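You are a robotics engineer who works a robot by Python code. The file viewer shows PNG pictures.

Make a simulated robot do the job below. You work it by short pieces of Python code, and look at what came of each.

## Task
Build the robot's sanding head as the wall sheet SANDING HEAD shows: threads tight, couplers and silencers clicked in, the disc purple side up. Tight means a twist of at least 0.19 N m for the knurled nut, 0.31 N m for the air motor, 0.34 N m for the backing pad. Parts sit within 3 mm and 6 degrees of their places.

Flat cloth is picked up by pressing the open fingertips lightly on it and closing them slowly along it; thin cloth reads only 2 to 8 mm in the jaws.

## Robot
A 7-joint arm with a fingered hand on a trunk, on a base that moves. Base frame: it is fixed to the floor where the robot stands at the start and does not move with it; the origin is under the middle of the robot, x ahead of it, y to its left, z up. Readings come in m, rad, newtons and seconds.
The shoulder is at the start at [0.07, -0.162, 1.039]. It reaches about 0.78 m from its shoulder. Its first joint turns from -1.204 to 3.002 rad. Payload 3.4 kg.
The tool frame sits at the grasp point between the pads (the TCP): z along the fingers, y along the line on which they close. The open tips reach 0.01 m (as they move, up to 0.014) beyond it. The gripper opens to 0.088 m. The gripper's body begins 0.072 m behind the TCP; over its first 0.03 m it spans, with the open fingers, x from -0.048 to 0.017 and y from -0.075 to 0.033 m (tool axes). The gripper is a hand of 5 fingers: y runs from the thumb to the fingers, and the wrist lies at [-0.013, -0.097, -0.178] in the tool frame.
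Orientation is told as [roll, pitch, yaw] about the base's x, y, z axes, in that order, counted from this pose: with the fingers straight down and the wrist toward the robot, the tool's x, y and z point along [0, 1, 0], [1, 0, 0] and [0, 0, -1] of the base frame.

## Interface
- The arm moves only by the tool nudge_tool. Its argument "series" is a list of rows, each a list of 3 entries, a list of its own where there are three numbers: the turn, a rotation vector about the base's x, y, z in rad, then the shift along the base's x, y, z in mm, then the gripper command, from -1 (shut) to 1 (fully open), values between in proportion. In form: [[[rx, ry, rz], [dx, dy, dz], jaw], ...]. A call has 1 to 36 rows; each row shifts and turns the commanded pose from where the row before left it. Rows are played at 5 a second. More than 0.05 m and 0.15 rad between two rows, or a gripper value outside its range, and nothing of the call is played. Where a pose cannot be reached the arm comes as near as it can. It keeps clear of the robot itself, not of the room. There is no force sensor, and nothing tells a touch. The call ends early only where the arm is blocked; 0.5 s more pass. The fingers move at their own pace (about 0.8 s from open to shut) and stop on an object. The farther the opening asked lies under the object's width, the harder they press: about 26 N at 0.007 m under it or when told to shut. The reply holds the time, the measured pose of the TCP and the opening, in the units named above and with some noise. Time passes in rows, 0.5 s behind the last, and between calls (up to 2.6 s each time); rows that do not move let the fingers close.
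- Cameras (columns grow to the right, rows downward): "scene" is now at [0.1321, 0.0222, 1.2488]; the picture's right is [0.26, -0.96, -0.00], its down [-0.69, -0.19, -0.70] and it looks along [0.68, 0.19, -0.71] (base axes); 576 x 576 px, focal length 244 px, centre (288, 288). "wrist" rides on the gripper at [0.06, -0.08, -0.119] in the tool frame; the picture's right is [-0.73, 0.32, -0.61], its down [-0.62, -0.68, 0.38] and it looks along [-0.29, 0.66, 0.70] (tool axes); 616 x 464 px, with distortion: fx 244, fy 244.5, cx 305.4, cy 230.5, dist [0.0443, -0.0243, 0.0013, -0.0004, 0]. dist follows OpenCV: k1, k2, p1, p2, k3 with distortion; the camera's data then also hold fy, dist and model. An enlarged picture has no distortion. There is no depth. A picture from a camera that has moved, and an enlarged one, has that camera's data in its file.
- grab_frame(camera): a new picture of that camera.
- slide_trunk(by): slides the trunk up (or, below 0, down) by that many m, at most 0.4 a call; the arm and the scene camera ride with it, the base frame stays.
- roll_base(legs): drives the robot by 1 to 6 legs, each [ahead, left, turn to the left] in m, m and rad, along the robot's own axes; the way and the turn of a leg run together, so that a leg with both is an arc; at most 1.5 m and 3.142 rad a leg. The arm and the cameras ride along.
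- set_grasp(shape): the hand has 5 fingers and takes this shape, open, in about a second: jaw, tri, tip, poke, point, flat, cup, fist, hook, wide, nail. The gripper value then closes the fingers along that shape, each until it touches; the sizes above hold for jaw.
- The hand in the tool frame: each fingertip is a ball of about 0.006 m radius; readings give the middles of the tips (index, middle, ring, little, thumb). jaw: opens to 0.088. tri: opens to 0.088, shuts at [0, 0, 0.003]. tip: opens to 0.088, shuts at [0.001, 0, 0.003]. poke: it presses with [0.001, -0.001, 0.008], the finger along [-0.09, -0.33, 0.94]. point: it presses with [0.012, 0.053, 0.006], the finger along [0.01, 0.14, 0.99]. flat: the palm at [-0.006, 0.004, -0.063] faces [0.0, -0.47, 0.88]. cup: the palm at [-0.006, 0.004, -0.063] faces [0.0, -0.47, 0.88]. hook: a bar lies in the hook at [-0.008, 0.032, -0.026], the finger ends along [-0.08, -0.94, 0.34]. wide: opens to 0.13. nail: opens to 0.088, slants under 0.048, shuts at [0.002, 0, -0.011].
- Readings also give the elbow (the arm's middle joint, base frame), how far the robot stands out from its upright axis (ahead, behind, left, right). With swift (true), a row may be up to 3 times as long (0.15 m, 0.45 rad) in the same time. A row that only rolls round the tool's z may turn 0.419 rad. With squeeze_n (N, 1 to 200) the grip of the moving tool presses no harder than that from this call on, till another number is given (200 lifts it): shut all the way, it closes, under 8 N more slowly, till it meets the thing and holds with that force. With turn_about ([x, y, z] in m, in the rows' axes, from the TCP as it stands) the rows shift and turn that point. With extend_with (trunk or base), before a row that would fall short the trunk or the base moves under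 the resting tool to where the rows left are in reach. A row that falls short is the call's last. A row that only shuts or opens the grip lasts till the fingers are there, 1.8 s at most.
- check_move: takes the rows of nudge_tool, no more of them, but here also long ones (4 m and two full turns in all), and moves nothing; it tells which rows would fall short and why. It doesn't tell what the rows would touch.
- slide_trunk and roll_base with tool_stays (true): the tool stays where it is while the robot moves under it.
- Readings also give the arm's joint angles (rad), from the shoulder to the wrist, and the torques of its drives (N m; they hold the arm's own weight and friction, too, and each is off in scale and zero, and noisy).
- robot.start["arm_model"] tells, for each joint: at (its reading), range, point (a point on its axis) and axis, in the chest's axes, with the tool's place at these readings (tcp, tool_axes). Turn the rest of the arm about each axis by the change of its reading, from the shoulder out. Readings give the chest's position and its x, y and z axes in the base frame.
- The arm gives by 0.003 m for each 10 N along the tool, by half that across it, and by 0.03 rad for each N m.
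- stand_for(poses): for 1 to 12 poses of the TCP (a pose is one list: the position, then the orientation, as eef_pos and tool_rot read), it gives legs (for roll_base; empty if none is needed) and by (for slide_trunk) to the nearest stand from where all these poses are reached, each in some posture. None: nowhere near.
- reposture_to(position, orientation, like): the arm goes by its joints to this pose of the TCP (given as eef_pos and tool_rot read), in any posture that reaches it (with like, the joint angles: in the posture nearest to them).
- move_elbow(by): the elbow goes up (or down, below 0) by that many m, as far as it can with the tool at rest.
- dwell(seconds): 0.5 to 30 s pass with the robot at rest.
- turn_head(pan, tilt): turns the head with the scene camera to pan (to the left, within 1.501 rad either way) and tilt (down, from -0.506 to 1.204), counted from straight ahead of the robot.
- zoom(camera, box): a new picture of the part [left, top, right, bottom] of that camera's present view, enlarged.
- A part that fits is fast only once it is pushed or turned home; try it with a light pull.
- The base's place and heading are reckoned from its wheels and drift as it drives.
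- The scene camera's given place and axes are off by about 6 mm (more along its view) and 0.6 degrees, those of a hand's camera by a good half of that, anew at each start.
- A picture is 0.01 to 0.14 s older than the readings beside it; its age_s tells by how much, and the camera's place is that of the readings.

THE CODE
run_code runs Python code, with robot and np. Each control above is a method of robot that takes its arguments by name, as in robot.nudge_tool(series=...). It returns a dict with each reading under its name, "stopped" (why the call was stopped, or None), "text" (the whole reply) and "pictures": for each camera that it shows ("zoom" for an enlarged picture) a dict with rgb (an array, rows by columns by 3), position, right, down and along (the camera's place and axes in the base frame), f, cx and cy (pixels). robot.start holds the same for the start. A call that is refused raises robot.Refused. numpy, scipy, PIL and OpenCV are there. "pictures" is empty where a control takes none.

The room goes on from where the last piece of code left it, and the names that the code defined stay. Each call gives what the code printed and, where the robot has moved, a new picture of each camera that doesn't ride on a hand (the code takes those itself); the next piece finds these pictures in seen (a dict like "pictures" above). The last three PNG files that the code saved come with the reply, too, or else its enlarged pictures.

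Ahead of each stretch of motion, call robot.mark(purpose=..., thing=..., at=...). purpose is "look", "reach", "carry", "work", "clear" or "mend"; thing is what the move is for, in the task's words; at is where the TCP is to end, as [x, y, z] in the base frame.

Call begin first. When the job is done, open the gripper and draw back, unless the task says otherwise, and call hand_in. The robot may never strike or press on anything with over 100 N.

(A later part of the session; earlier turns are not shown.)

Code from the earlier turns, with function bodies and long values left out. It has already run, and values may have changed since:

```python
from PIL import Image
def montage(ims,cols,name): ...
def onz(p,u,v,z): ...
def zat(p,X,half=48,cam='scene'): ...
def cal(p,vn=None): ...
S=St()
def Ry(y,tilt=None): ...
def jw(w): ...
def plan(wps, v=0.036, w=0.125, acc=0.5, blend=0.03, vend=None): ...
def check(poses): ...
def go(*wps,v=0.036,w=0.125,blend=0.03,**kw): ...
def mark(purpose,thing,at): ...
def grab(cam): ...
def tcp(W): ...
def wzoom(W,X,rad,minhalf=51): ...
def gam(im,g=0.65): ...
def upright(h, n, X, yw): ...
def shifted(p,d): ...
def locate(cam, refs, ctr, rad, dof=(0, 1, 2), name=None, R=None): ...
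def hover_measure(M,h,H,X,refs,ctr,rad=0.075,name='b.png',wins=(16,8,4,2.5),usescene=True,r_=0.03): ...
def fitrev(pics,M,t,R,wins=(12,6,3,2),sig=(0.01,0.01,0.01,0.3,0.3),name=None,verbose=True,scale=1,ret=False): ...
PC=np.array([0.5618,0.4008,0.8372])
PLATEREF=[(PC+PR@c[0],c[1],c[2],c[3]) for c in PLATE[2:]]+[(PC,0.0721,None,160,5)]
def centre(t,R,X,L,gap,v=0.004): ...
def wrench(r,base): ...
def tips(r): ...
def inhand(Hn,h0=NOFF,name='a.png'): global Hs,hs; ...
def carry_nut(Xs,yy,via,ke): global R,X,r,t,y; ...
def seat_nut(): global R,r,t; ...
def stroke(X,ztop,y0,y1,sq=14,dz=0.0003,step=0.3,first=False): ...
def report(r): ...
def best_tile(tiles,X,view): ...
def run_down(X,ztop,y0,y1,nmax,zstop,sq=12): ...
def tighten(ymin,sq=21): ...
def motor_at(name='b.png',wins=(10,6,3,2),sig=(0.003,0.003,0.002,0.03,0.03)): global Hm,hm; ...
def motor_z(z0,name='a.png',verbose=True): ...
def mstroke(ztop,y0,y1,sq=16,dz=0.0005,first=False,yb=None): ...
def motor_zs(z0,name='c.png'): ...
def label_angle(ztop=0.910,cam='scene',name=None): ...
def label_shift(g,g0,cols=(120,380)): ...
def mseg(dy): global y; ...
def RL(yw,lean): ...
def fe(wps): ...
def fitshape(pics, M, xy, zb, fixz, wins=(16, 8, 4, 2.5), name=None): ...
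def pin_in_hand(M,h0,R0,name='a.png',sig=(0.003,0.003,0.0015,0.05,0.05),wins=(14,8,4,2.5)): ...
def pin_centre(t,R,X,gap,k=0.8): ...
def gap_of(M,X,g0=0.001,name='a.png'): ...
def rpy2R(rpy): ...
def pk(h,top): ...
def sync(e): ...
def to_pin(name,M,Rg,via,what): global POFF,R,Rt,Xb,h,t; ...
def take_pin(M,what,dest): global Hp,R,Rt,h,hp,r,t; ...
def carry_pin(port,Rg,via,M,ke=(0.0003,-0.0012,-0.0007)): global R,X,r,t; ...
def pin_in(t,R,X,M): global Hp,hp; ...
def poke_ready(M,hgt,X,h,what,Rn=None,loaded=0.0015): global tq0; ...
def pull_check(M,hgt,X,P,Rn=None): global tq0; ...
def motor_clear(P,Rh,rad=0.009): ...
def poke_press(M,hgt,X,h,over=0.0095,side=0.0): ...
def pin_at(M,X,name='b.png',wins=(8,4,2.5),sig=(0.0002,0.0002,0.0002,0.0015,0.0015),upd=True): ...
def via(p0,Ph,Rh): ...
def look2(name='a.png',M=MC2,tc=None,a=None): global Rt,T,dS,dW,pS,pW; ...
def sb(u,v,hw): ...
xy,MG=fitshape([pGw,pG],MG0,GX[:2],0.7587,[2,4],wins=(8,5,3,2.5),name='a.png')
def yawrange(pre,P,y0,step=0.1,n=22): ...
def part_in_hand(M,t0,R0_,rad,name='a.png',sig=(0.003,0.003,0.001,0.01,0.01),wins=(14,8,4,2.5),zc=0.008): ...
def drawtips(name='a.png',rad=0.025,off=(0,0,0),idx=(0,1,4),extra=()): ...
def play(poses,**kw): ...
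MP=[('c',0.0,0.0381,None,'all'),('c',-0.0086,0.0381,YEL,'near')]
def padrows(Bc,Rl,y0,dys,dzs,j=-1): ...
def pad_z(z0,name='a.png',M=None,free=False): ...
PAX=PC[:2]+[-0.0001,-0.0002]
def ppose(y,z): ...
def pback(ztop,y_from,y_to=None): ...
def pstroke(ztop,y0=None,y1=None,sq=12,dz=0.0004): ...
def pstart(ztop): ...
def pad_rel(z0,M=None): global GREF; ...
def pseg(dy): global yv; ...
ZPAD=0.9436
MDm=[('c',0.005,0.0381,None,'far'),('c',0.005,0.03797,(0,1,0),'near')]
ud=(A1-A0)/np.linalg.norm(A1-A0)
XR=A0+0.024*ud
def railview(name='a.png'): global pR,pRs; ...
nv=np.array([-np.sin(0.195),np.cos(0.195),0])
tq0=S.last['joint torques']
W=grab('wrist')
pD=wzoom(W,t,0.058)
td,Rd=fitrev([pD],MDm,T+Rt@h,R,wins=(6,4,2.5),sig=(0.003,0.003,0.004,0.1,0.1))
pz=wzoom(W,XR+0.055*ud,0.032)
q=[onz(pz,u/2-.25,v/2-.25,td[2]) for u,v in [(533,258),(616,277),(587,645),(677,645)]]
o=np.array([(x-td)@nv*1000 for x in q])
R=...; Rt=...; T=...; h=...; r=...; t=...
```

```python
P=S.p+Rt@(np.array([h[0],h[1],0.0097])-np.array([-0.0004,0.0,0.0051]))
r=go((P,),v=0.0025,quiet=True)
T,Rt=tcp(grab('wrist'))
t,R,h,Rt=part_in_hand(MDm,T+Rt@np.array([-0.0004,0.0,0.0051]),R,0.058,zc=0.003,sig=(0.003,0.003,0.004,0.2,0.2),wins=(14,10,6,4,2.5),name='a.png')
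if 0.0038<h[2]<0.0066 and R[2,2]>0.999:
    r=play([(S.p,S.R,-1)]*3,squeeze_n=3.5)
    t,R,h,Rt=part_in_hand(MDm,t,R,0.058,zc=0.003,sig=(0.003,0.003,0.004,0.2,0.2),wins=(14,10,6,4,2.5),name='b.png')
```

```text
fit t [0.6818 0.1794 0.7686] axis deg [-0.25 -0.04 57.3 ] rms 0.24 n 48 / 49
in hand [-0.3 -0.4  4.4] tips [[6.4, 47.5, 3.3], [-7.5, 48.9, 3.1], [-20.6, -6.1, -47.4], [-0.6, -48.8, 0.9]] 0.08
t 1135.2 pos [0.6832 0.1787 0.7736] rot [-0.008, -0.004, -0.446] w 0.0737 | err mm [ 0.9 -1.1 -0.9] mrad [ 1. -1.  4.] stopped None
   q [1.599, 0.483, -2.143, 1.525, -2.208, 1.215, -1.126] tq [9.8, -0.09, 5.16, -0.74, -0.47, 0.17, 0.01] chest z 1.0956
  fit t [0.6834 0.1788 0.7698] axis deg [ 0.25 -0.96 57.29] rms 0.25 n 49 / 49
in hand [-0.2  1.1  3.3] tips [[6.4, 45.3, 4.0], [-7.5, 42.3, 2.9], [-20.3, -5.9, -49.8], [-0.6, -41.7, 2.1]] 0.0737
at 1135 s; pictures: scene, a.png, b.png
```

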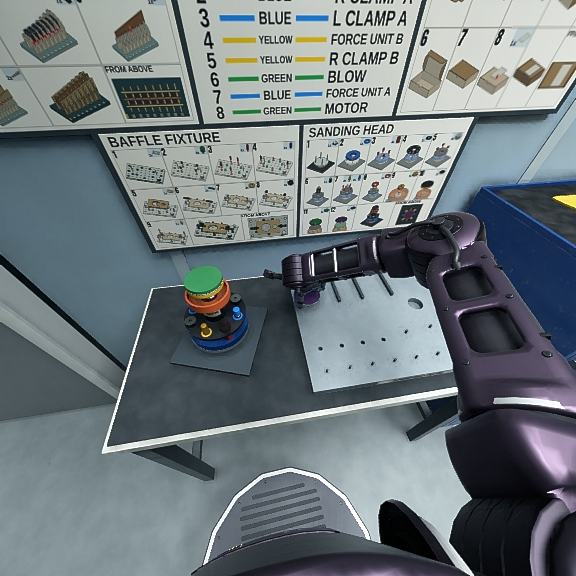

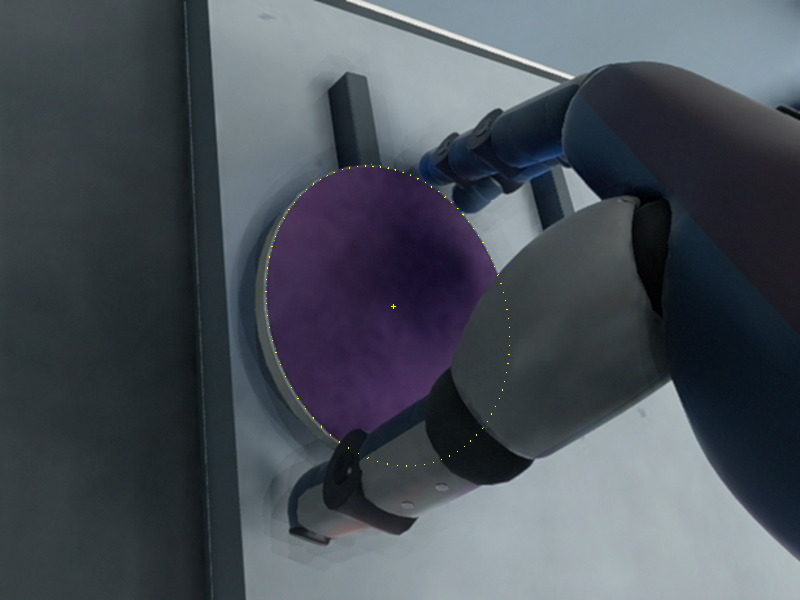

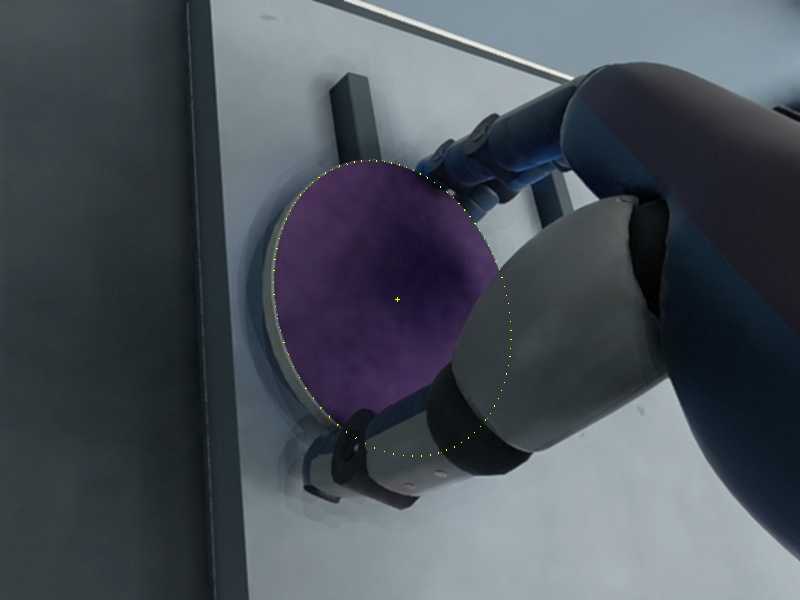

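```python
ZG=ZPAD+0.0102;XD=np.r_[PAX,ZG]
mark('carry','purple disc',XD+[0,0,0.004])
r=go((S.p+[-0.003,0.002,0.03],),v=0.009)
T,Rt=tcp(grab('wrist'))
t,R,h,Rt=part_in_hand(MDm,T+Rt@h,R,0.058,zc=0.003,sig=(0.003,0.003,0.004,0.2,0.2),wins=(14,10,6,4,2.5),name='b.png');hp,Hp=h,Rt.T@R
```

```text
t 1136.8 pos [0.6797 0.1814 0.803 ] rot [-0.008, -0.004, -0.446] w 0.0709 | err mm [ 0.4 -0.4 -1.5] mrad [ 1. -1.  4.] stopped None
   q [1.66, 0.503, -2.124, 1.585, -2.168, 1.262, -1.145] tq [9.76, -1.11, 5.46, -1.04, -0.51, 0.18, -0.06] chest z 1.0956
  fit t [0.6828 0.182  0.7979] axis deg [ 0.43 -1.41 57.28] rms 0.3 n 55 / 55
in hand [2.9 2.6 4.9] tips [[6.5, 45.1, 2.9], [-8.3, 41.9, 3.2], [-21.0, -5.1, -51.9], [0.4, -41.1, 2.0]] 0.0709
at 1137 s; pictures: scene, b.png
```

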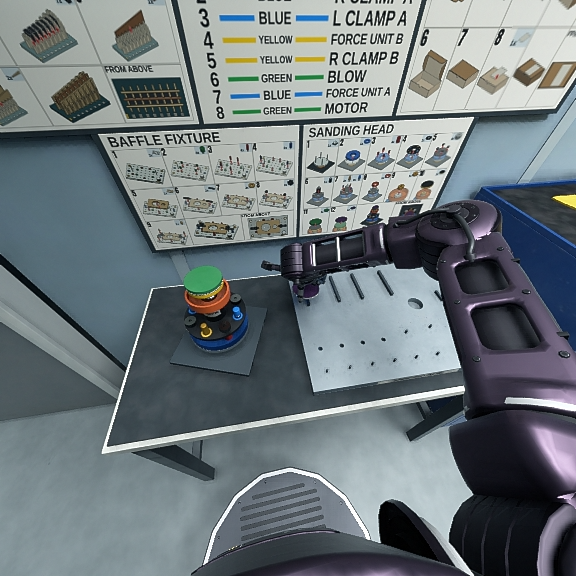

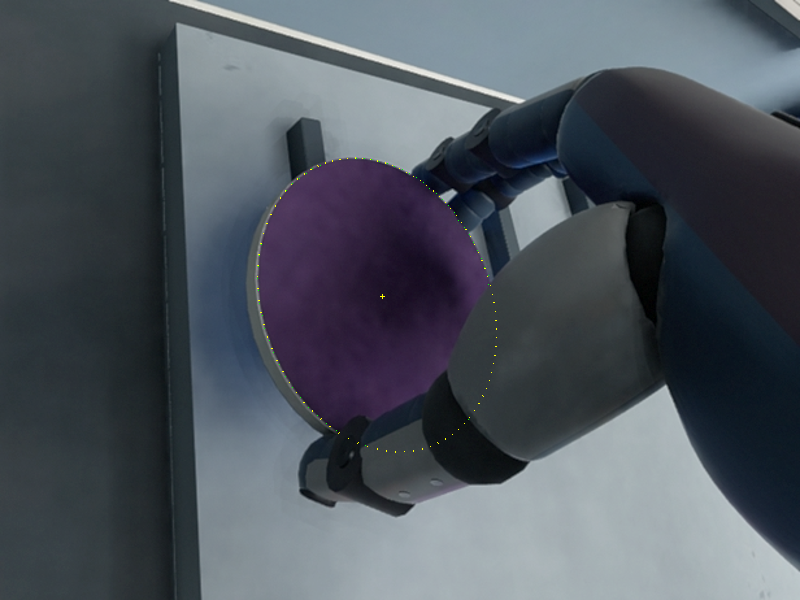

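```python
n_=Hp[:,2]*0.7+np.array([0,0,-0.3]);n_/=np.linalg.norm(n_)
Ph,Rh=upright(hp+[0.001,0,0.0005],n_,XD+[0,0,0.010],0.15);Ph=Ph-np.array([0.0003,-0.0007,-0.0007])
wps=[([0.655,0.225,0.90],Ry(-0.25)),([0.61,0.295,0.975],Ry(0.0)),(Ph+[0.008,-0.018,0.008],Rh),(Ph+[0,0,0.003],),(Ph,)]
pl=plan(wps,v=0.028,blend=0.02);print(len(pl),check(pl));print([(round(float(np.linalg.norm((p_+R_@hp)[:2]-PC[:2])),3),round(float((p_+R_@hp)[2]),3)) for p_,R_,_ in pl[-12:]])
r=play(pl)
t,R,h,H=hover_measure(MDm,hp,Hp,XD,PLATEREF,PC,r_=0.06,wins=(20,14,8,6,4,2.5))
print((t-XD)*1000,h*1000,tips(r),r['width'])
```

```text
15 None
[(0.211, 0.872), (0.197, 0.896), (0.177, 0.915), (0.156, 0.933), (0.136, 0.951), (0.115, 0.97), (0.088, 0.971), (0.06, 0.972), (0.033, 0.973), (0.013, 0.971), (0.002, 0.968), (0.001, 0.965)]
t 1140.1 pos [0.5596 0.3966 0.9688] rot [-0.016, -0.011, 0.157] w 0.0736 | err mm [ 0.3 -0.6 -1.1] mrad [2. 4. 7.] stopped None
   q [2.077, 0.086, -2.007, 1.714, -1.794, 1.215, -1.381] tq [8.91, 2.03, 5.11, -2.68, -0.56, 0.06, 0.03] chest z 1.0992
  cam shifts mm: wrist [-0.9  0.7 -0.1] scene [-0.8  0.2 -0. ]  true-cmd [ 0.1 -0.9 -0.3]
  fit t [0.5609 0.3996 0.9647] axis deg [ 0.6   4.   57.15] rms 0.37 n 51 / 51
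  fit t [0.5598 0.3997 0.9661] axis deg [ 1.34  4.11 57.13] rms 0.65 n 98 / 103
[-1.9043 -0.8558 12.2915] [3.3614 0.8023 3.5251] [[6.5, 44.6, 3.5], [-8.3, 41.9, 3.2], [0.1, -40.1, 2.7]] 0.0736
at 1140 s; pictures: scene, b.png
```

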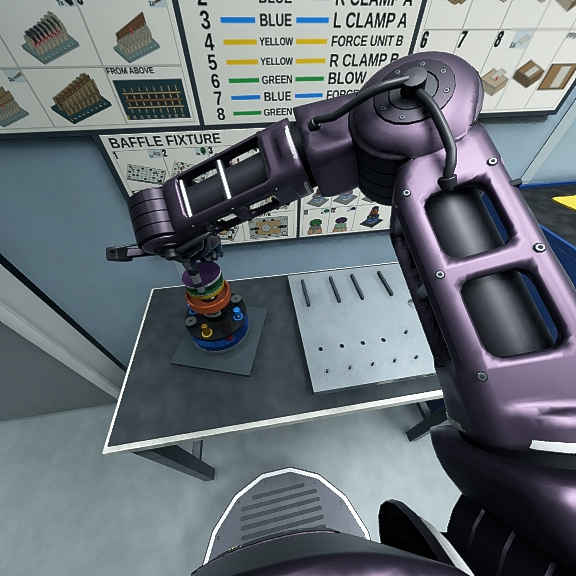

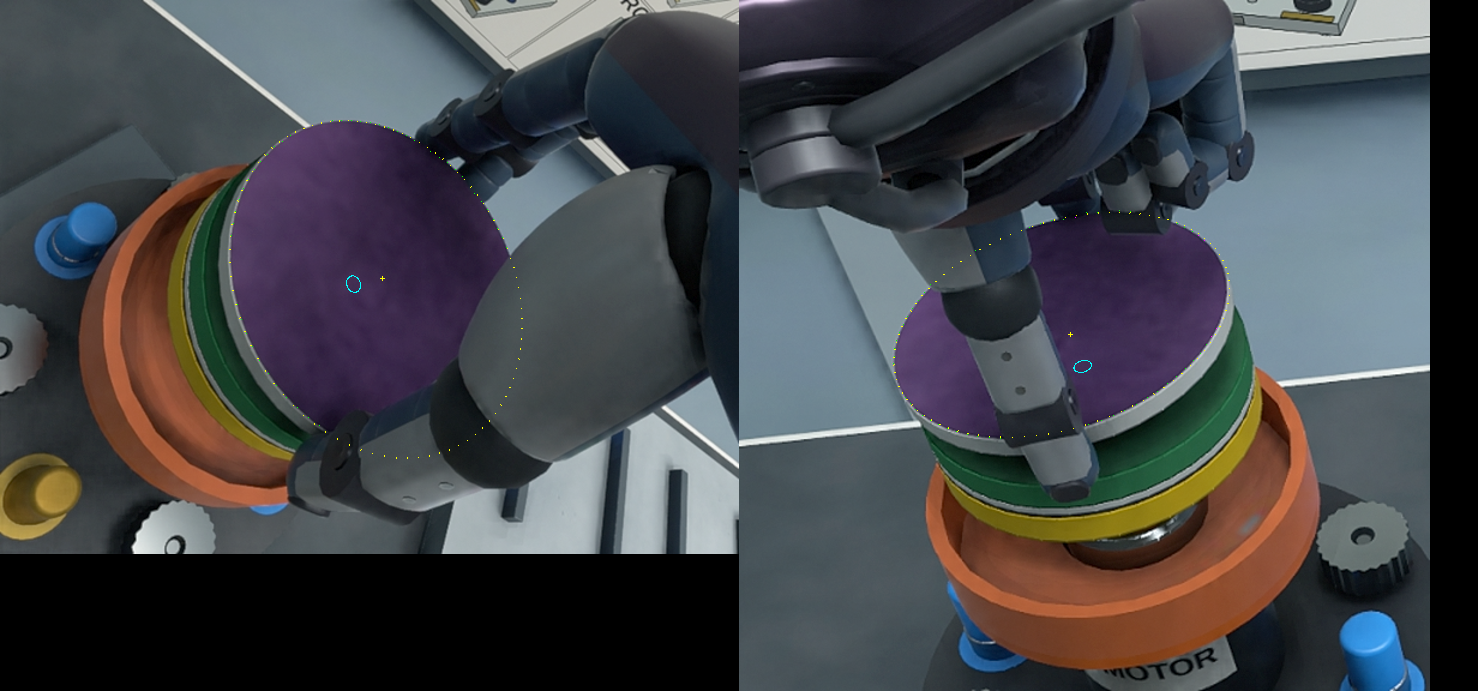

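```python
r=centre(t+[0.0003,0,-0.0004],R,XD,0.0,0.0045,v=0.004)
t,R,h,H=hover_measure(MDm,h,H,XD,PLATEREF,PC,r_=0.06,wins=(14,8,6,4,2.5))
print((t-XD)*1000,h*1000,tips(r),r['width'])
```

```text
t 1141.2 pos [0.561  0.3946 0.9622] rot [0.046, -0.047, 0.154] w 0.0736 | err mm [ 0.1 -3.2 -0.1] mrad [-3.  1.  6.] stopped None
   q [2.063, 0.115, -2.021, 1.775, -1.887, 1.18, -1.279] tq [8.84, 2.61, 5.33, -2.11, -0.53, 0.07, -0.02] chest z 1.0992
  cam shifts mm: wrist [0.7 1.2 1.2] scene [-0.8  0.1 -0. ]  true-cmd [-0.5 -1.1  0.2]
  fit t [0.5617 0.4002 0.9579] axis deg [-0.79  0.42 57.29] rms 0.29 n 50 / 52
  fit t [0.5608 0.4003 0.9591] axis deg [-0.01  0.69 57.29] rms 0.59 n 102 / 107
[-0.8973 -0.3079  5.3029] [3.4084 0.858  3.602 ] [[6.5, 44.6, 3.5], [-8.3, 41.9, 3.2], [0.1, -40.1, 2.7]] 0.0736
at 1141 s; pictures: scene, b.png
```

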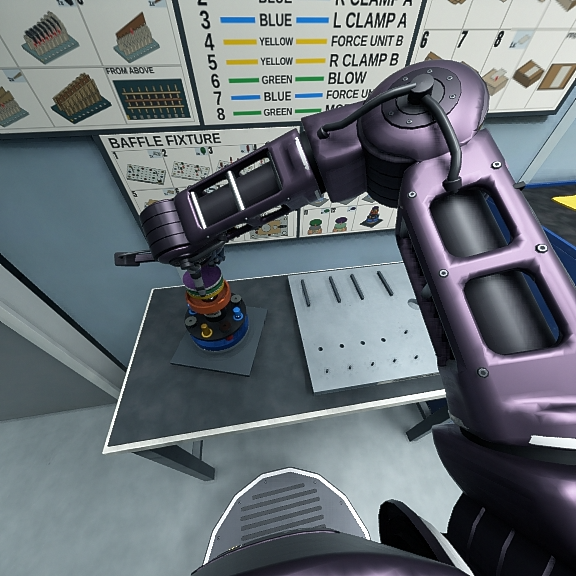

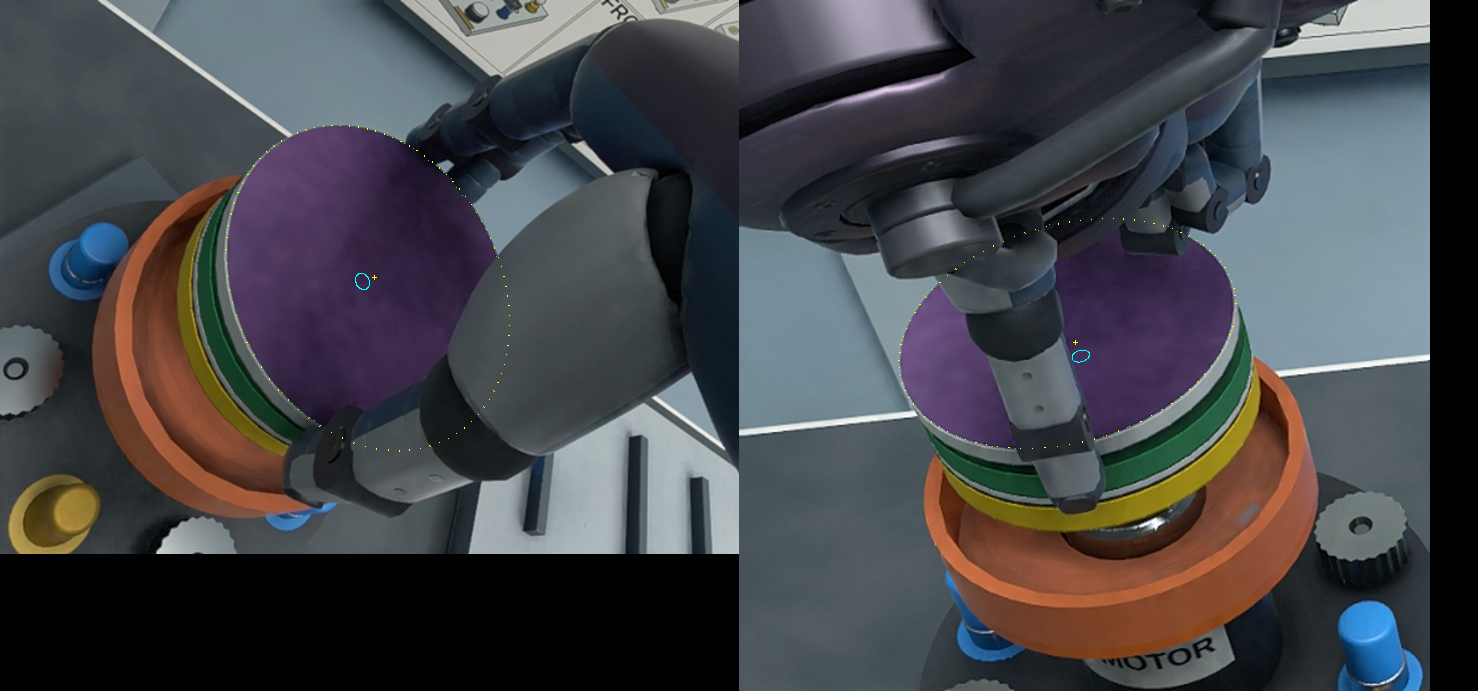

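```python
tq0=r['joint torques']
r=go((S.p+[0.0008,0.0004,-0.001],),(S.p+[0.0008,0.0004,-0.0042],),v=0.002,blend=0.0003)
t,R,h,H=hover_measure(MDm,h,H,XD,PLATEREF,PC,r_=0.06,wins=(14,8,6,4,2.5))
print((t-XD)*1000,h*1000,tips(r),r['width'],wrench(r,tq0))
```

```text
t 1142.3 pos [0.562  0.398  0.9585] rot [0.046, -0.047, 0.154] w 0.0736 | err mm [ 0.3 -0.2  0.4] mrad [-3.  1.  6.] stopped None
   q [2.054, 0.11, -2.025, 1.77, -1.894, 1.176, -1.278] tq [8.61, 1.53, 5.2, -2.41, -0.58, 0.11, 0.02] chest z 1.0992
  cam shifts mm: wrist [ 0.4  0.3 -0.1] scene [-0.8  0.1 -0. ]  true-cmd [-0.3 -0.7  0.4]
  fit t [0.5628 0.401  0.9536] axis deg [-0.88  0.63 57.29] rms 0.41 n 53 / 53
  fit t [0.5618 0.4011 0.955 ] axis deg [-0.19  0.71 57.29] rms 0.67 n 98 / 100
[0.0926 0.4685 1.1812] [3.3276 0.7934 3.7693] [[6.5, 44.6, 3.5], [-8.3, 41.9, 3.2], [0.1, -40.1, 2.7]] 0.0736 (array([0.4, 0.6, 0.8]), np.float64(0.04))
at 1142 s; pictures: scene, b.png
```

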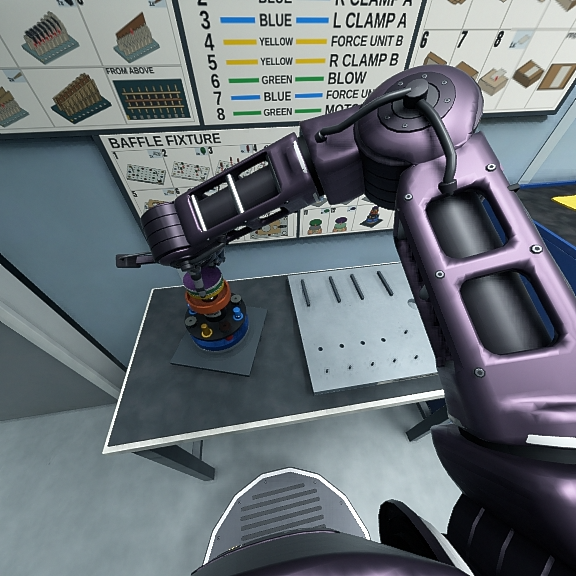

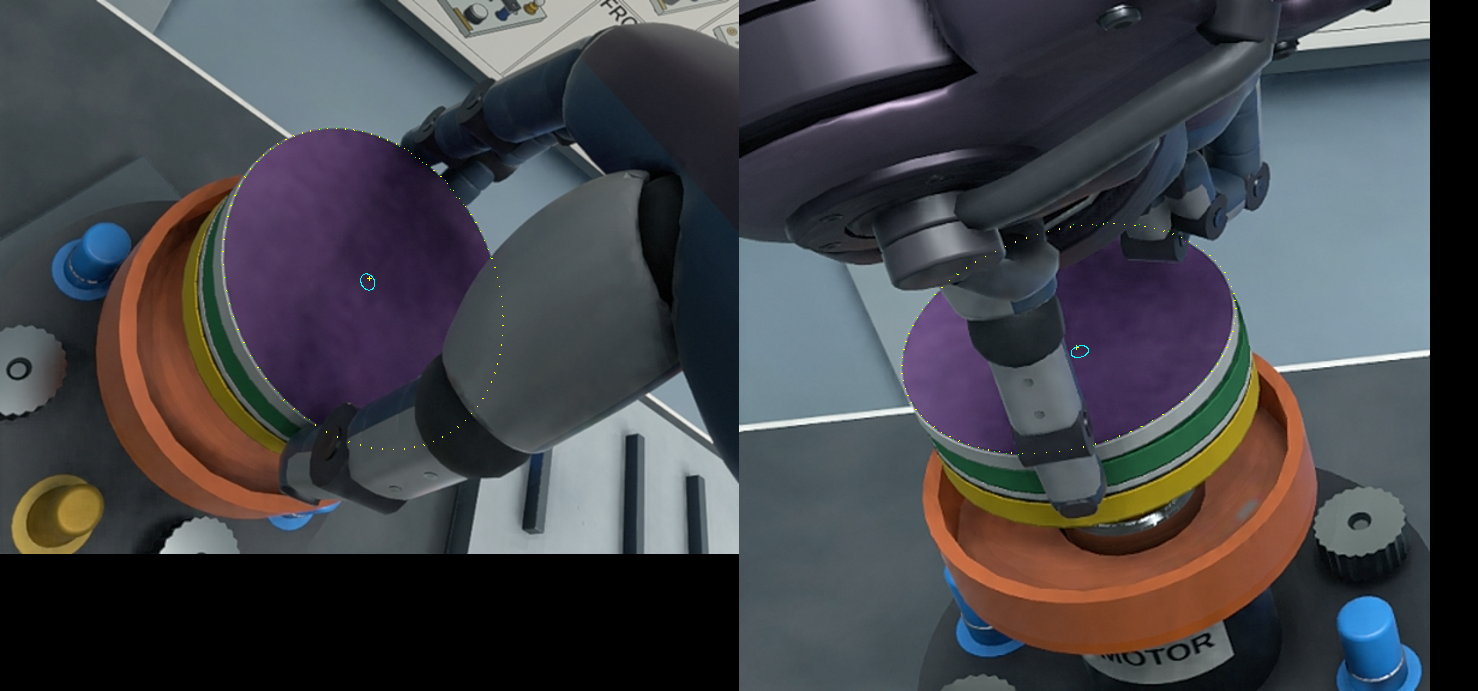

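```python
r=go((S.p+[-0.0001,-0.0003,-0.0022],),v=0.0015,quiet=True);print(wrench(r,tq0))
mark('clear','purple disc',S.p+[0,0,0.03])
r=play([(S.p,S.R,1)],nocheck=True)
t,R,h,H=hover_measure(MDm,h,H,XD,PLATEREF,PC,r_=0.06,wins=(14,8,6,4,2.5))
print((t-XD)*1000,h*1000,tips(r),r['width'])
```

```text
(array([0.3, 0.1, 2.5]), np.float64(0.07))
t 1144.8 pos [0.5614 0.3974 0.955 ] rot [0.046, -0.047, 0.154] w 0.0824 | err mm [-0.2 -0.5 -0.9] mrad [-3.  1.  6.] stopped None
   q [2.049, 0.11, -2.028, 1.772, -1.901, 1.175, -1.271] tq [9.44, 1.92, 5.23, -2.0, -0.54, 0.12, 0.01] chest z 1.0992
  cam shifts mm: wrist [ 0.5 -0.1  0.2] scene [-0.8  0.2 -0. ]  true-cmd [-0.4 -0.5 -0.3]
  fit t [0.5624 0.4006 0.9532] axis deg [-0.15 -0.2  57.3 ] rms 0.24 n 52 / 52
  fit t [0.5615 0.4006 0.9544] axis deg [ 0.43  0.08 57.29] rms 0.56 n 97 / 99
[-0.1584  0.0228  0.5597] [3.1346 0.7863 1.3932] [[7.4, 46.9, 2.8], [-7.8, 50.6, 2.9], [-0.6, -49.8, 1.4]] 0.0824
at 1145 s; pictures: scene, b.png
```

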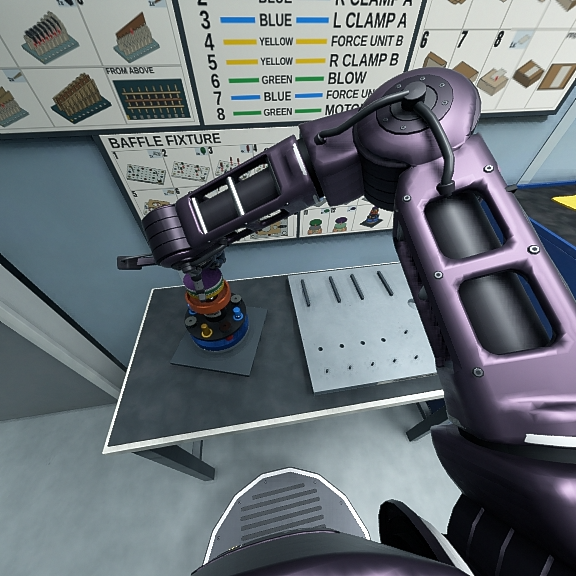

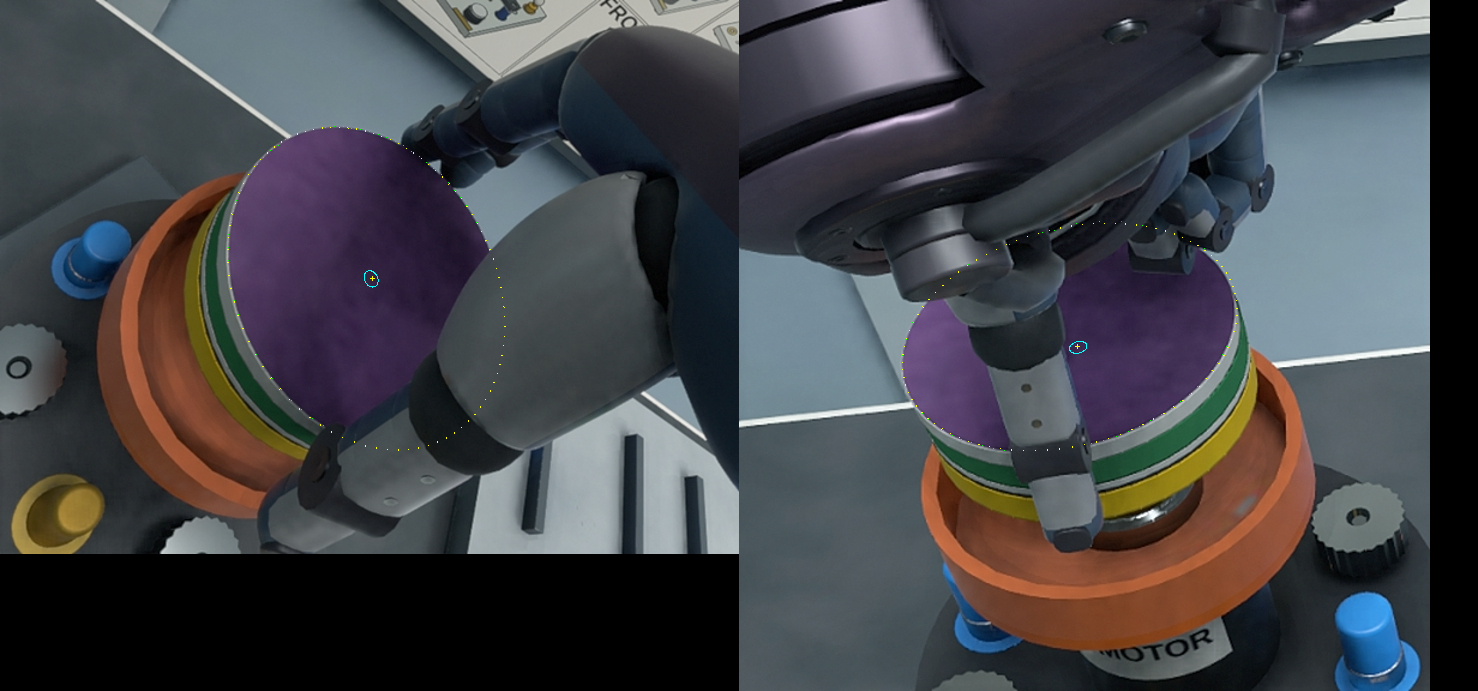

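```python
E=np.array([-0.0002,-0.0007,-0.0004]);Pp=np.r_[PAX,0.9592+0.009]-E
mark('work','purple disc',Pp)
Rp=Ry(0.15)
wps=[(S.p+[0,0,0.022],None,1),(Pp+[0,0,0.008],Rp,jw(0.045)),(Pp+[0,0,0.003],None,jw(0.045))]
pl=plan(wps,v=0.008,blend=0.002);print([(np.round(p_,4).tolist(),round(j,2)) for p_,R_,j in pl])
r=play(pl,squeeze_n=200);tq0=r['joint torques'];print(tips(r))
t,R,h,H=hover_measure(MDm,Rp.T@(XD-Pp-[0,0,0.003]-E),Rp.T,XD,PLATEREF,PC,r_=0.06,wins=(14,8,6,4,2.5),name='a.png');print((t-XD)*1000,h*1000)
```

```text
[([0.5616, 0.3979, 0.9577], np.float64(1.0)), ([0.5616, 0.3979, 0.963], np.float64(1.0)), ([0.5616, 0.3979, 0.9705], np.float64(1.0)), ([0.5616, 0.3982, 0.9772], np.float64(1.0)), ([0.5619, 0.4011, 0.9757], np.float64(0.02)), ([0.5619, 0.4013, 0.9727], np.float64(0.02)), ([0.5619, 0.4013, 0.9716], np.float64(0.02))]
t 1146.7 pos [0.562  0.4006 0.9723] rot [0.002, -0.002, 0.156] w 0.0405 | err mm [ 0.1 -0.7  0.7] mrad [ 2. -2.  6.] stopped None
   q [2.077, 0.082, -2.011, 1.691, -1.778, 1.194, -1.391] tq [8.81, 2.86, 5.1, -2.13, -0.52, 0.12, 0.04] chest z 1.0984
[[6.7, 28.4, 3.7], [-8.1, 27.5, 3.2], [1.6, -22.6, 1.5]]
  cam shifts mm: wrist [-0.4 -0.7 -0. ] scene [-0.8  0.2 -0. ]  true-cmd [-0.2 -0.4 -0.4]
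  fit t [0.5621 0.4005 0.9534] axis deg [-0.02 -0.13 57.3 ] rms 0.25 n 55 / 57
  fit t [0.5617 0.4008 0.954 ] axis deg [ 0.54  0.02 57.29] rms 0.65 n 110 / 116
[-0.0321  0.2299  0.1999] [-0.1282 -0.1197 17.1808]
at 1147 s; pictures: scene, a.png
```

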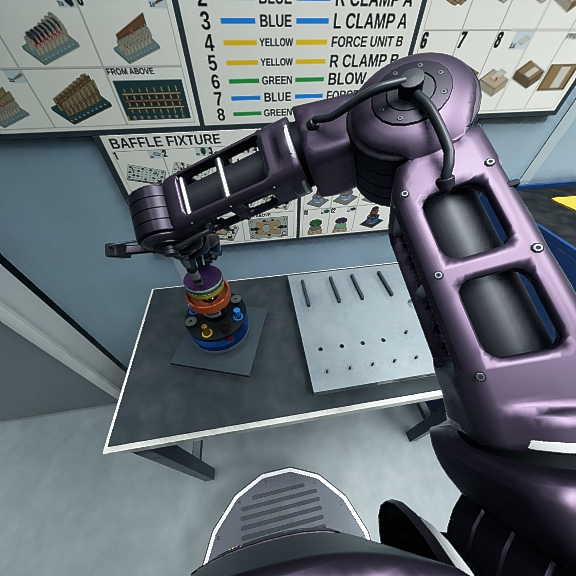

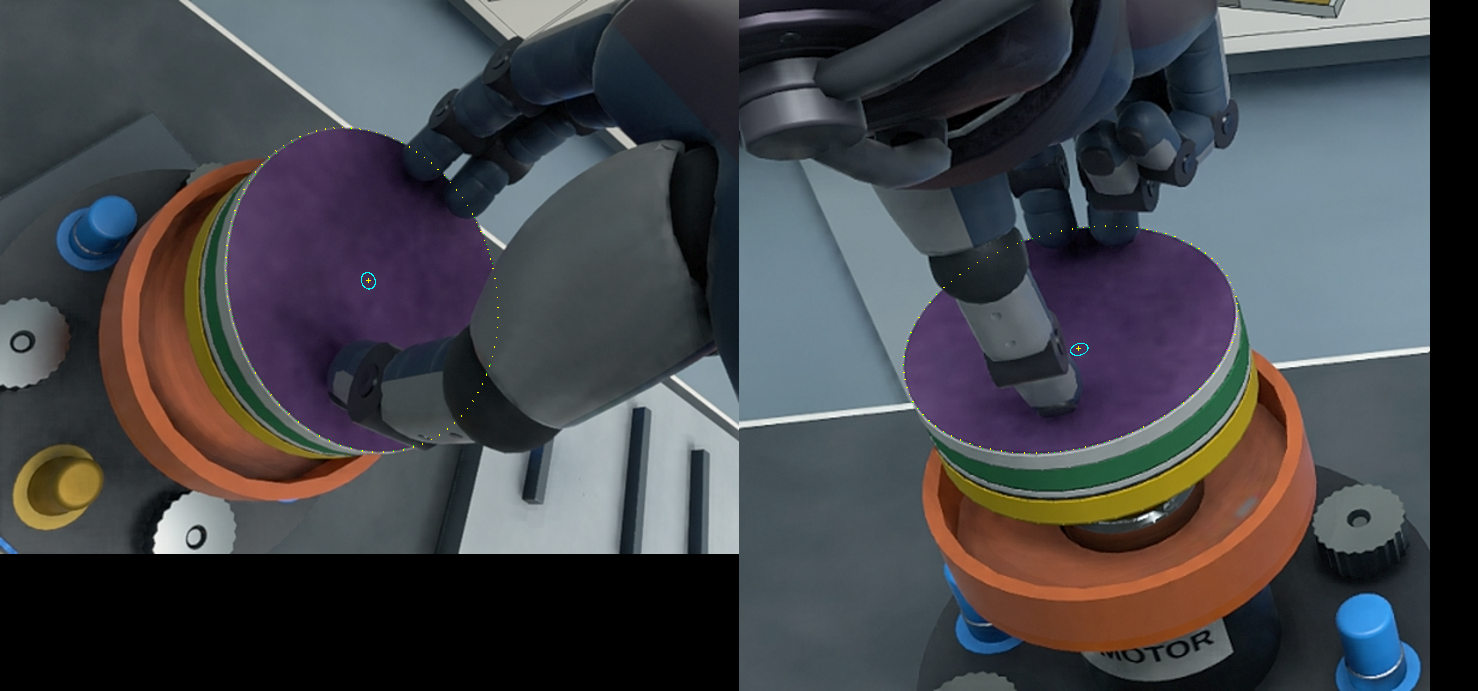

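```python
Pup=S.p.copy()
r=go((S.p+[0,0,-0.0085],),v=0.0025);print(wrench(r,tq0),tips(r))
t,R,h,H=hover_measure(MDm,h-[0,0,0.0035],H,XD,PLATEREF,PC,r_=0.06,wins=(14,8,6,4,2.5),name='a.png');print((t-XD)*1000,h*1000)
```

```text
t 1148.1 pos [0.5624 0.3999 0.9674] rot [0.008, -0.005, 0.154] w 0.0451 | err mm [ 0.5 -1.4  4.3] mrad [ 9. -4.  4.] stopped None
   q [2.068, 0.08, -2.014, 1.693, -1.792, 1.189, -1.381] tq [5.61, -0.12, 2.53, -0.35, 0.31, -0.3, -0.18] chest z 1.0987
(array([ 1. , -0.8,  9.3]), np.float64(-0.21)) [[7.6, 28.9, 3.9], [-6.7, 27.5, 2.4], [-0.1, -29.3, 1.7]]
  cam shifts mm: wrist [1.3 0.6 0.8] scene [-0.8  0.2 -0. ]  true-cmd [ 0.1 -1.1  4.9]
  fit t [0.5621 0.4003 0.9531] axis deg [-0.2  -0.3  57.29] rms 0.24 n 55 / 55
  fit t [0.5614 0.4006 0.9542] axis deg [ 0.58 -0.13 57.29] rms 0.66 n 107 / 115
[-0.2839  0.0404  0.4309] [ 0.3782 -0.6832 13.7875]
at 1148 s; pictures: scene, a.png
```

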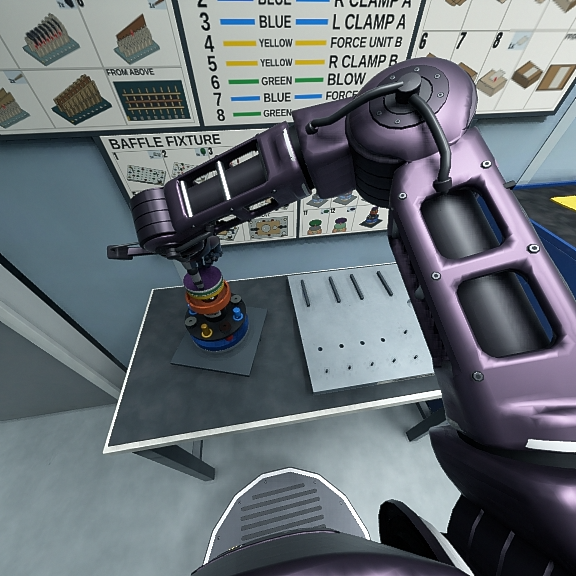

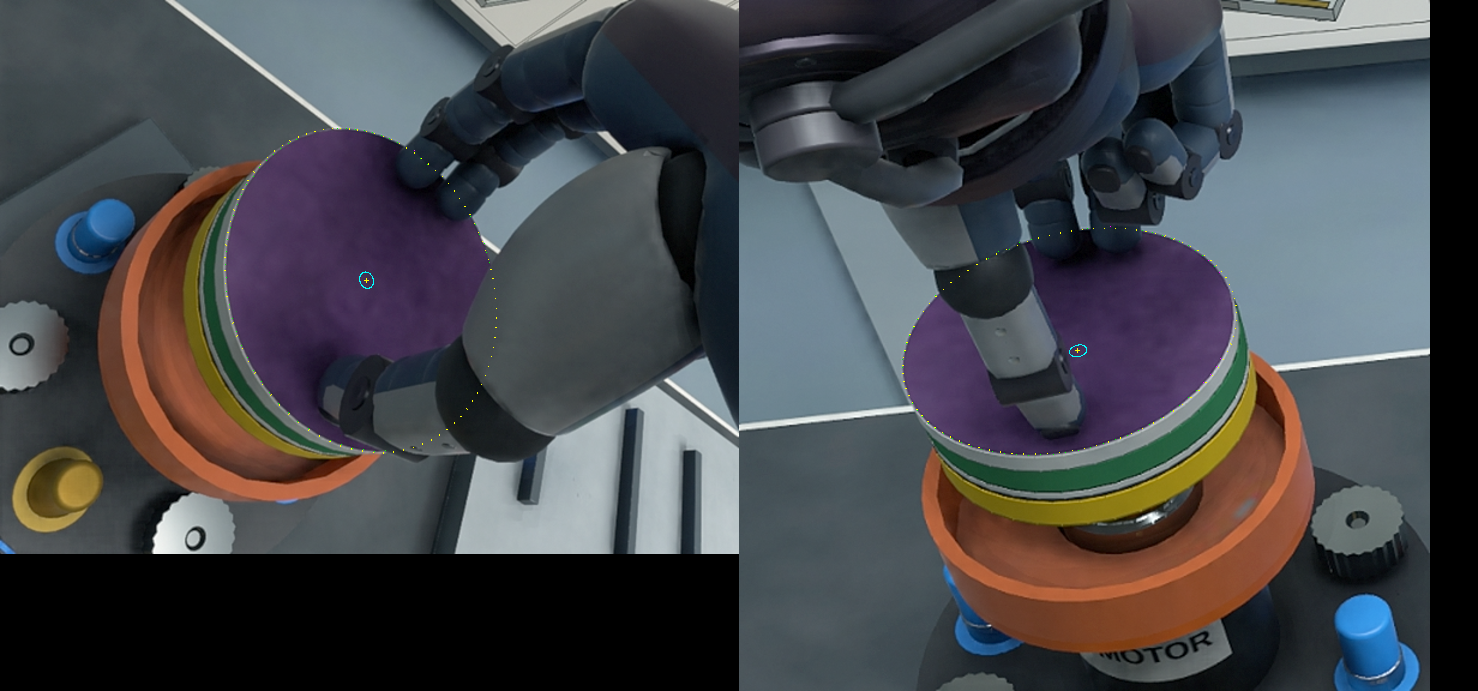

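```python
Pe=np.array([0.545,0.20,1.02]);mark('clear','sanding head',Pe)
wps=[(S.p+[0,0,0.012],),(S.p+[0,0,0.04],None,jw(0.06)),(Pe,Ry(0.6),1)]
pl=plan(wps,v=0.03,blend=0.012);print(check(pl));print(np.round([p_ for p_,_,_ in pl[:5]],3))
r=play(pl)
SF=grab('scene');W=grab('wrist')
pF=cal(zat(SF,PC+[0,0,0.04],56));pF2=cal(zat(SF,PC+[0,0,0.10],28));pF3=cal(zat(SF,PC+[0,0,0.0],40))
pWf=wzoom(W,PC+[0,0,0.04],0.11)
montage([gam(Image.fromarray(q['rgb']),0.8) for q in (pF,pF2,pF3)],3,'a.png')
gam(Image.fromarray(pWf['rgb']).resize((1232,928),Image.BICUBIC),0.75).save('b.png')
```

```text
None
[[0.562 0.401 0.97 ]
 [0.562 0.401 0.992]
 [0.56  0.383 1.005]
 [0.558 0.354 1.007]
 [0.556 0.325 1.009]]
t 1150.7 pos [0.5435 0.1992 1.0189] rot [0.002, -0.004, 0.604] w 0.0864 | err mm [-1.5 -0.8 -1.1] mrad [ 4. -2.  4.] stopped None
   q [2.292, 0.89, -2.061, 2.211, -1.712, 0.991, -2.122] tq [7.0, -3.71, 5.61, -1.7, -0.48, -0.14, 0.04] chest z 1.0982
at 1151 s; pictures: scene, a.png, b.png
```

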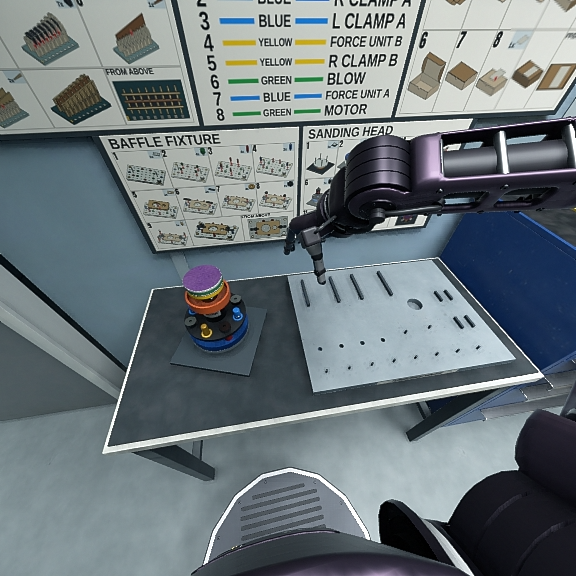

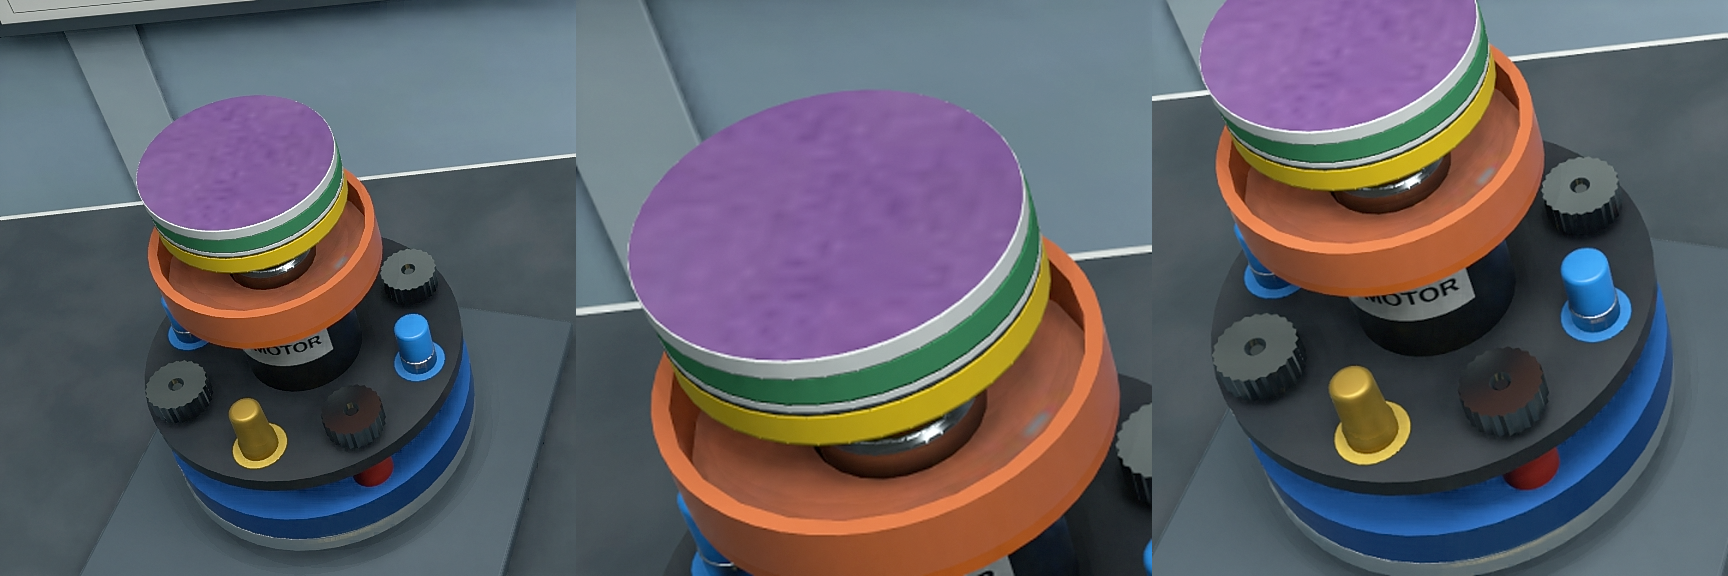

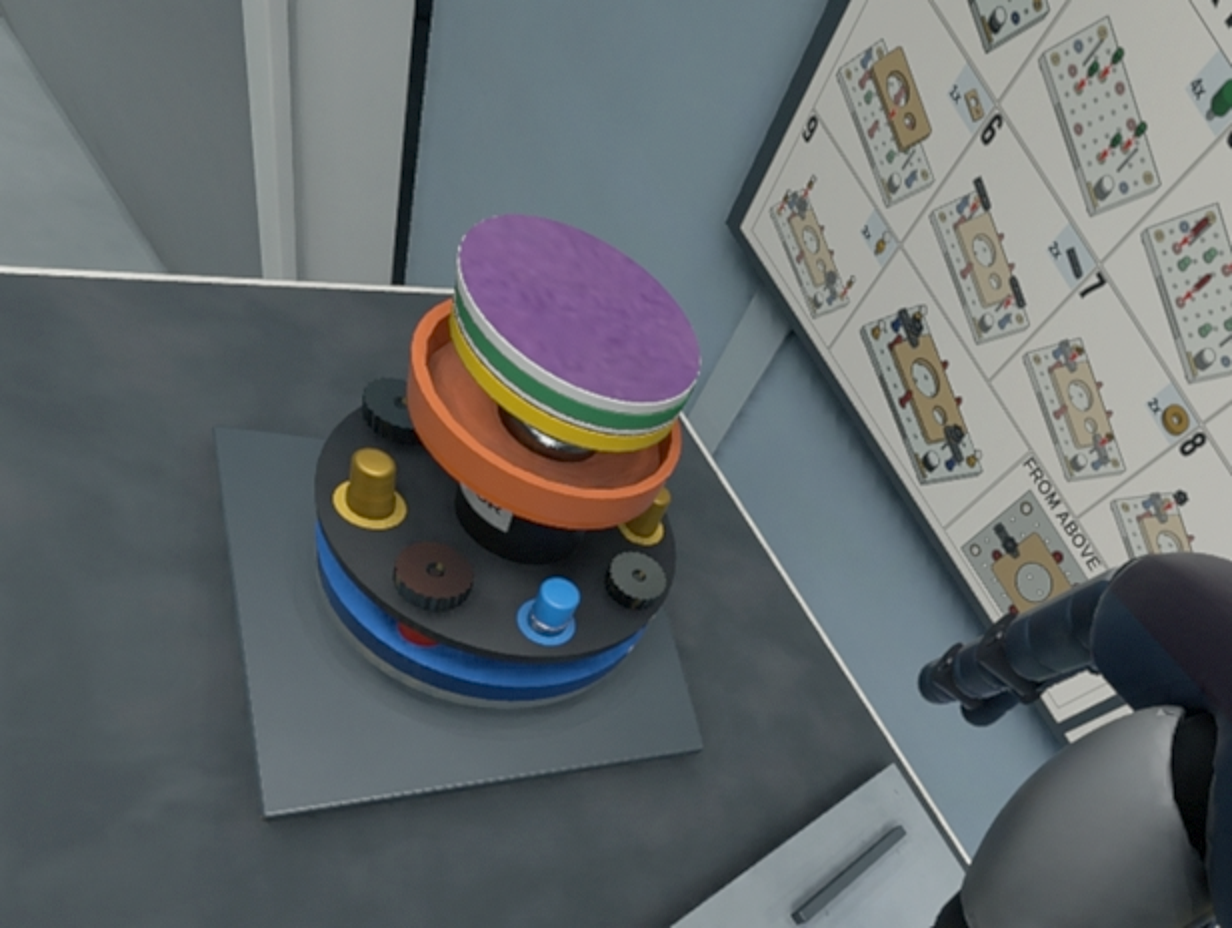

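```python
Wl,dW=locate('wrist',PLATEREF,PC,0.075);SFl,dS=locate('scene',PLATEREF,PC,0.075,dof=(0,1));print(dW*1000,dS*1000)
pW=shifted(wzoom(Wl,PC+[0,0,0.095]-dW,0.06),dW);pS=shifted(cal(zat(SFl,PC+[0,0,0.095],32)),dS)
near=lambda M:[m[:4]+('near',) for m in M]
for nm,M,X0 in (('guard',near(MG[:3]),np.r_[PC[:2],0.8982]),('backing pad',[MP[1],('c',-0.0006,0.0381,(1,1,-2),'near')],np.r_[PC[:2],ZPAD]),('green',[('c',0.0024,0.0381,(1,0,1),'near'),('c',0.0102,0.0381,(-1,0,-1),'near')],np.r_[PC[:2],ZPAD]),('purple',MDm,np.r_[PC[:2],ZG])):
    t,R=fitrev([pW,pS],M,X0,np.eye(3),wins=(4,3,2.5),sig=(0.002,0.002,0.001,0.03,0.03),verbose=False,name='a.png' if nm=='purple' else None,scale=1.3)
    print(nm,'off mm',np.round((t-X0)*1000,1),'tilt deg',round(float(np.degrees(np.arccos(R[2,2]))),1))
```

```text
[-1.6375 -1.7196  0.5904] [-0.6855  0.1985 -0.    ]
guard off mm [-0.5  0.1 -1.4] tilt deg 0.4
backing pad off mm [ 0.7  0.3 -0.6] tilt deg 0.2
green off mm [ 1.1  0.1 -0.2] tilt deg 1.5
purple off mm [-0.4  0.1  0.4] tilt deg 0.5
at 1151 s; pictures: a.png
```

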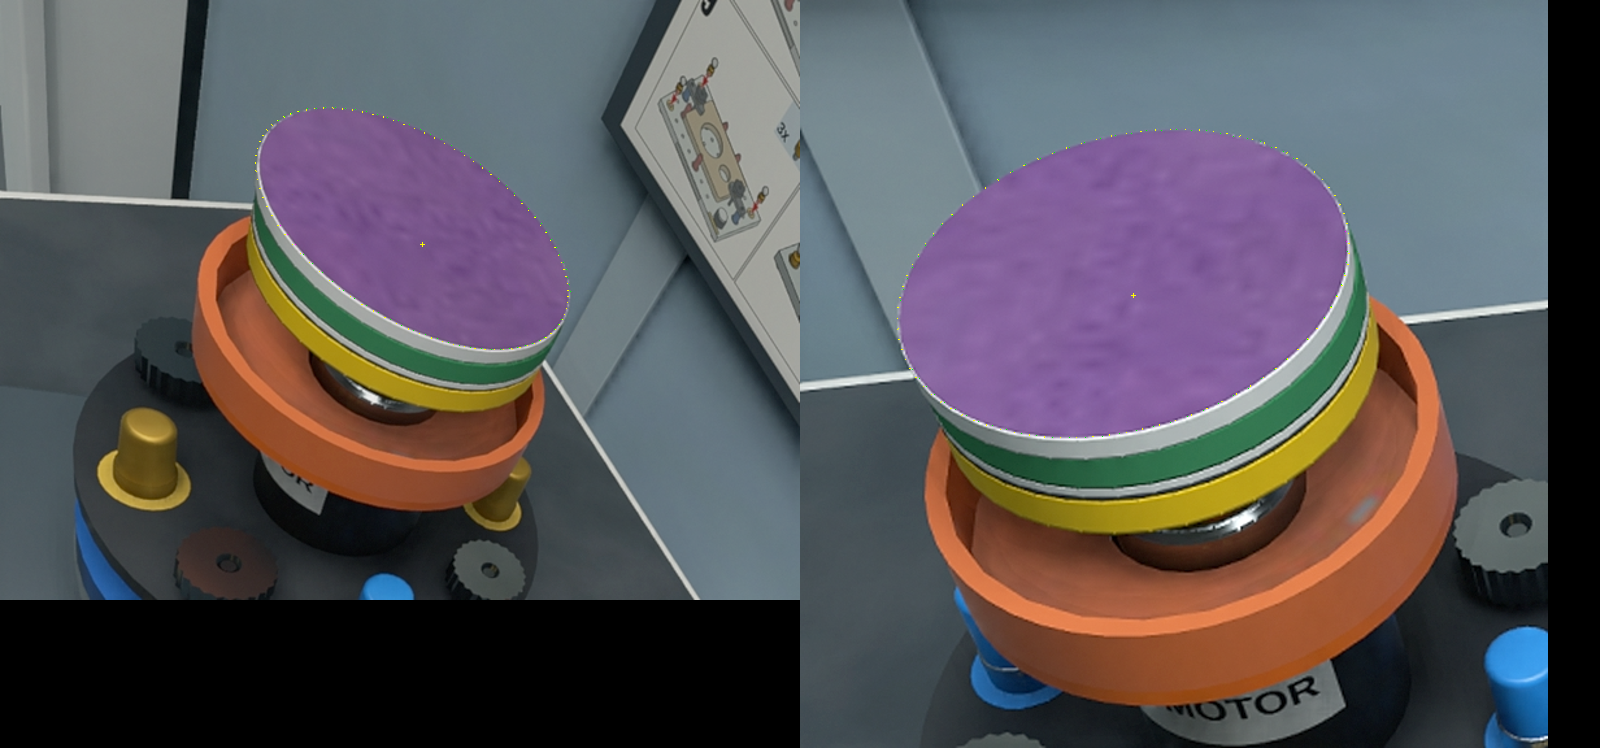

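Request:
hand_in()

```text
Handed in.
```

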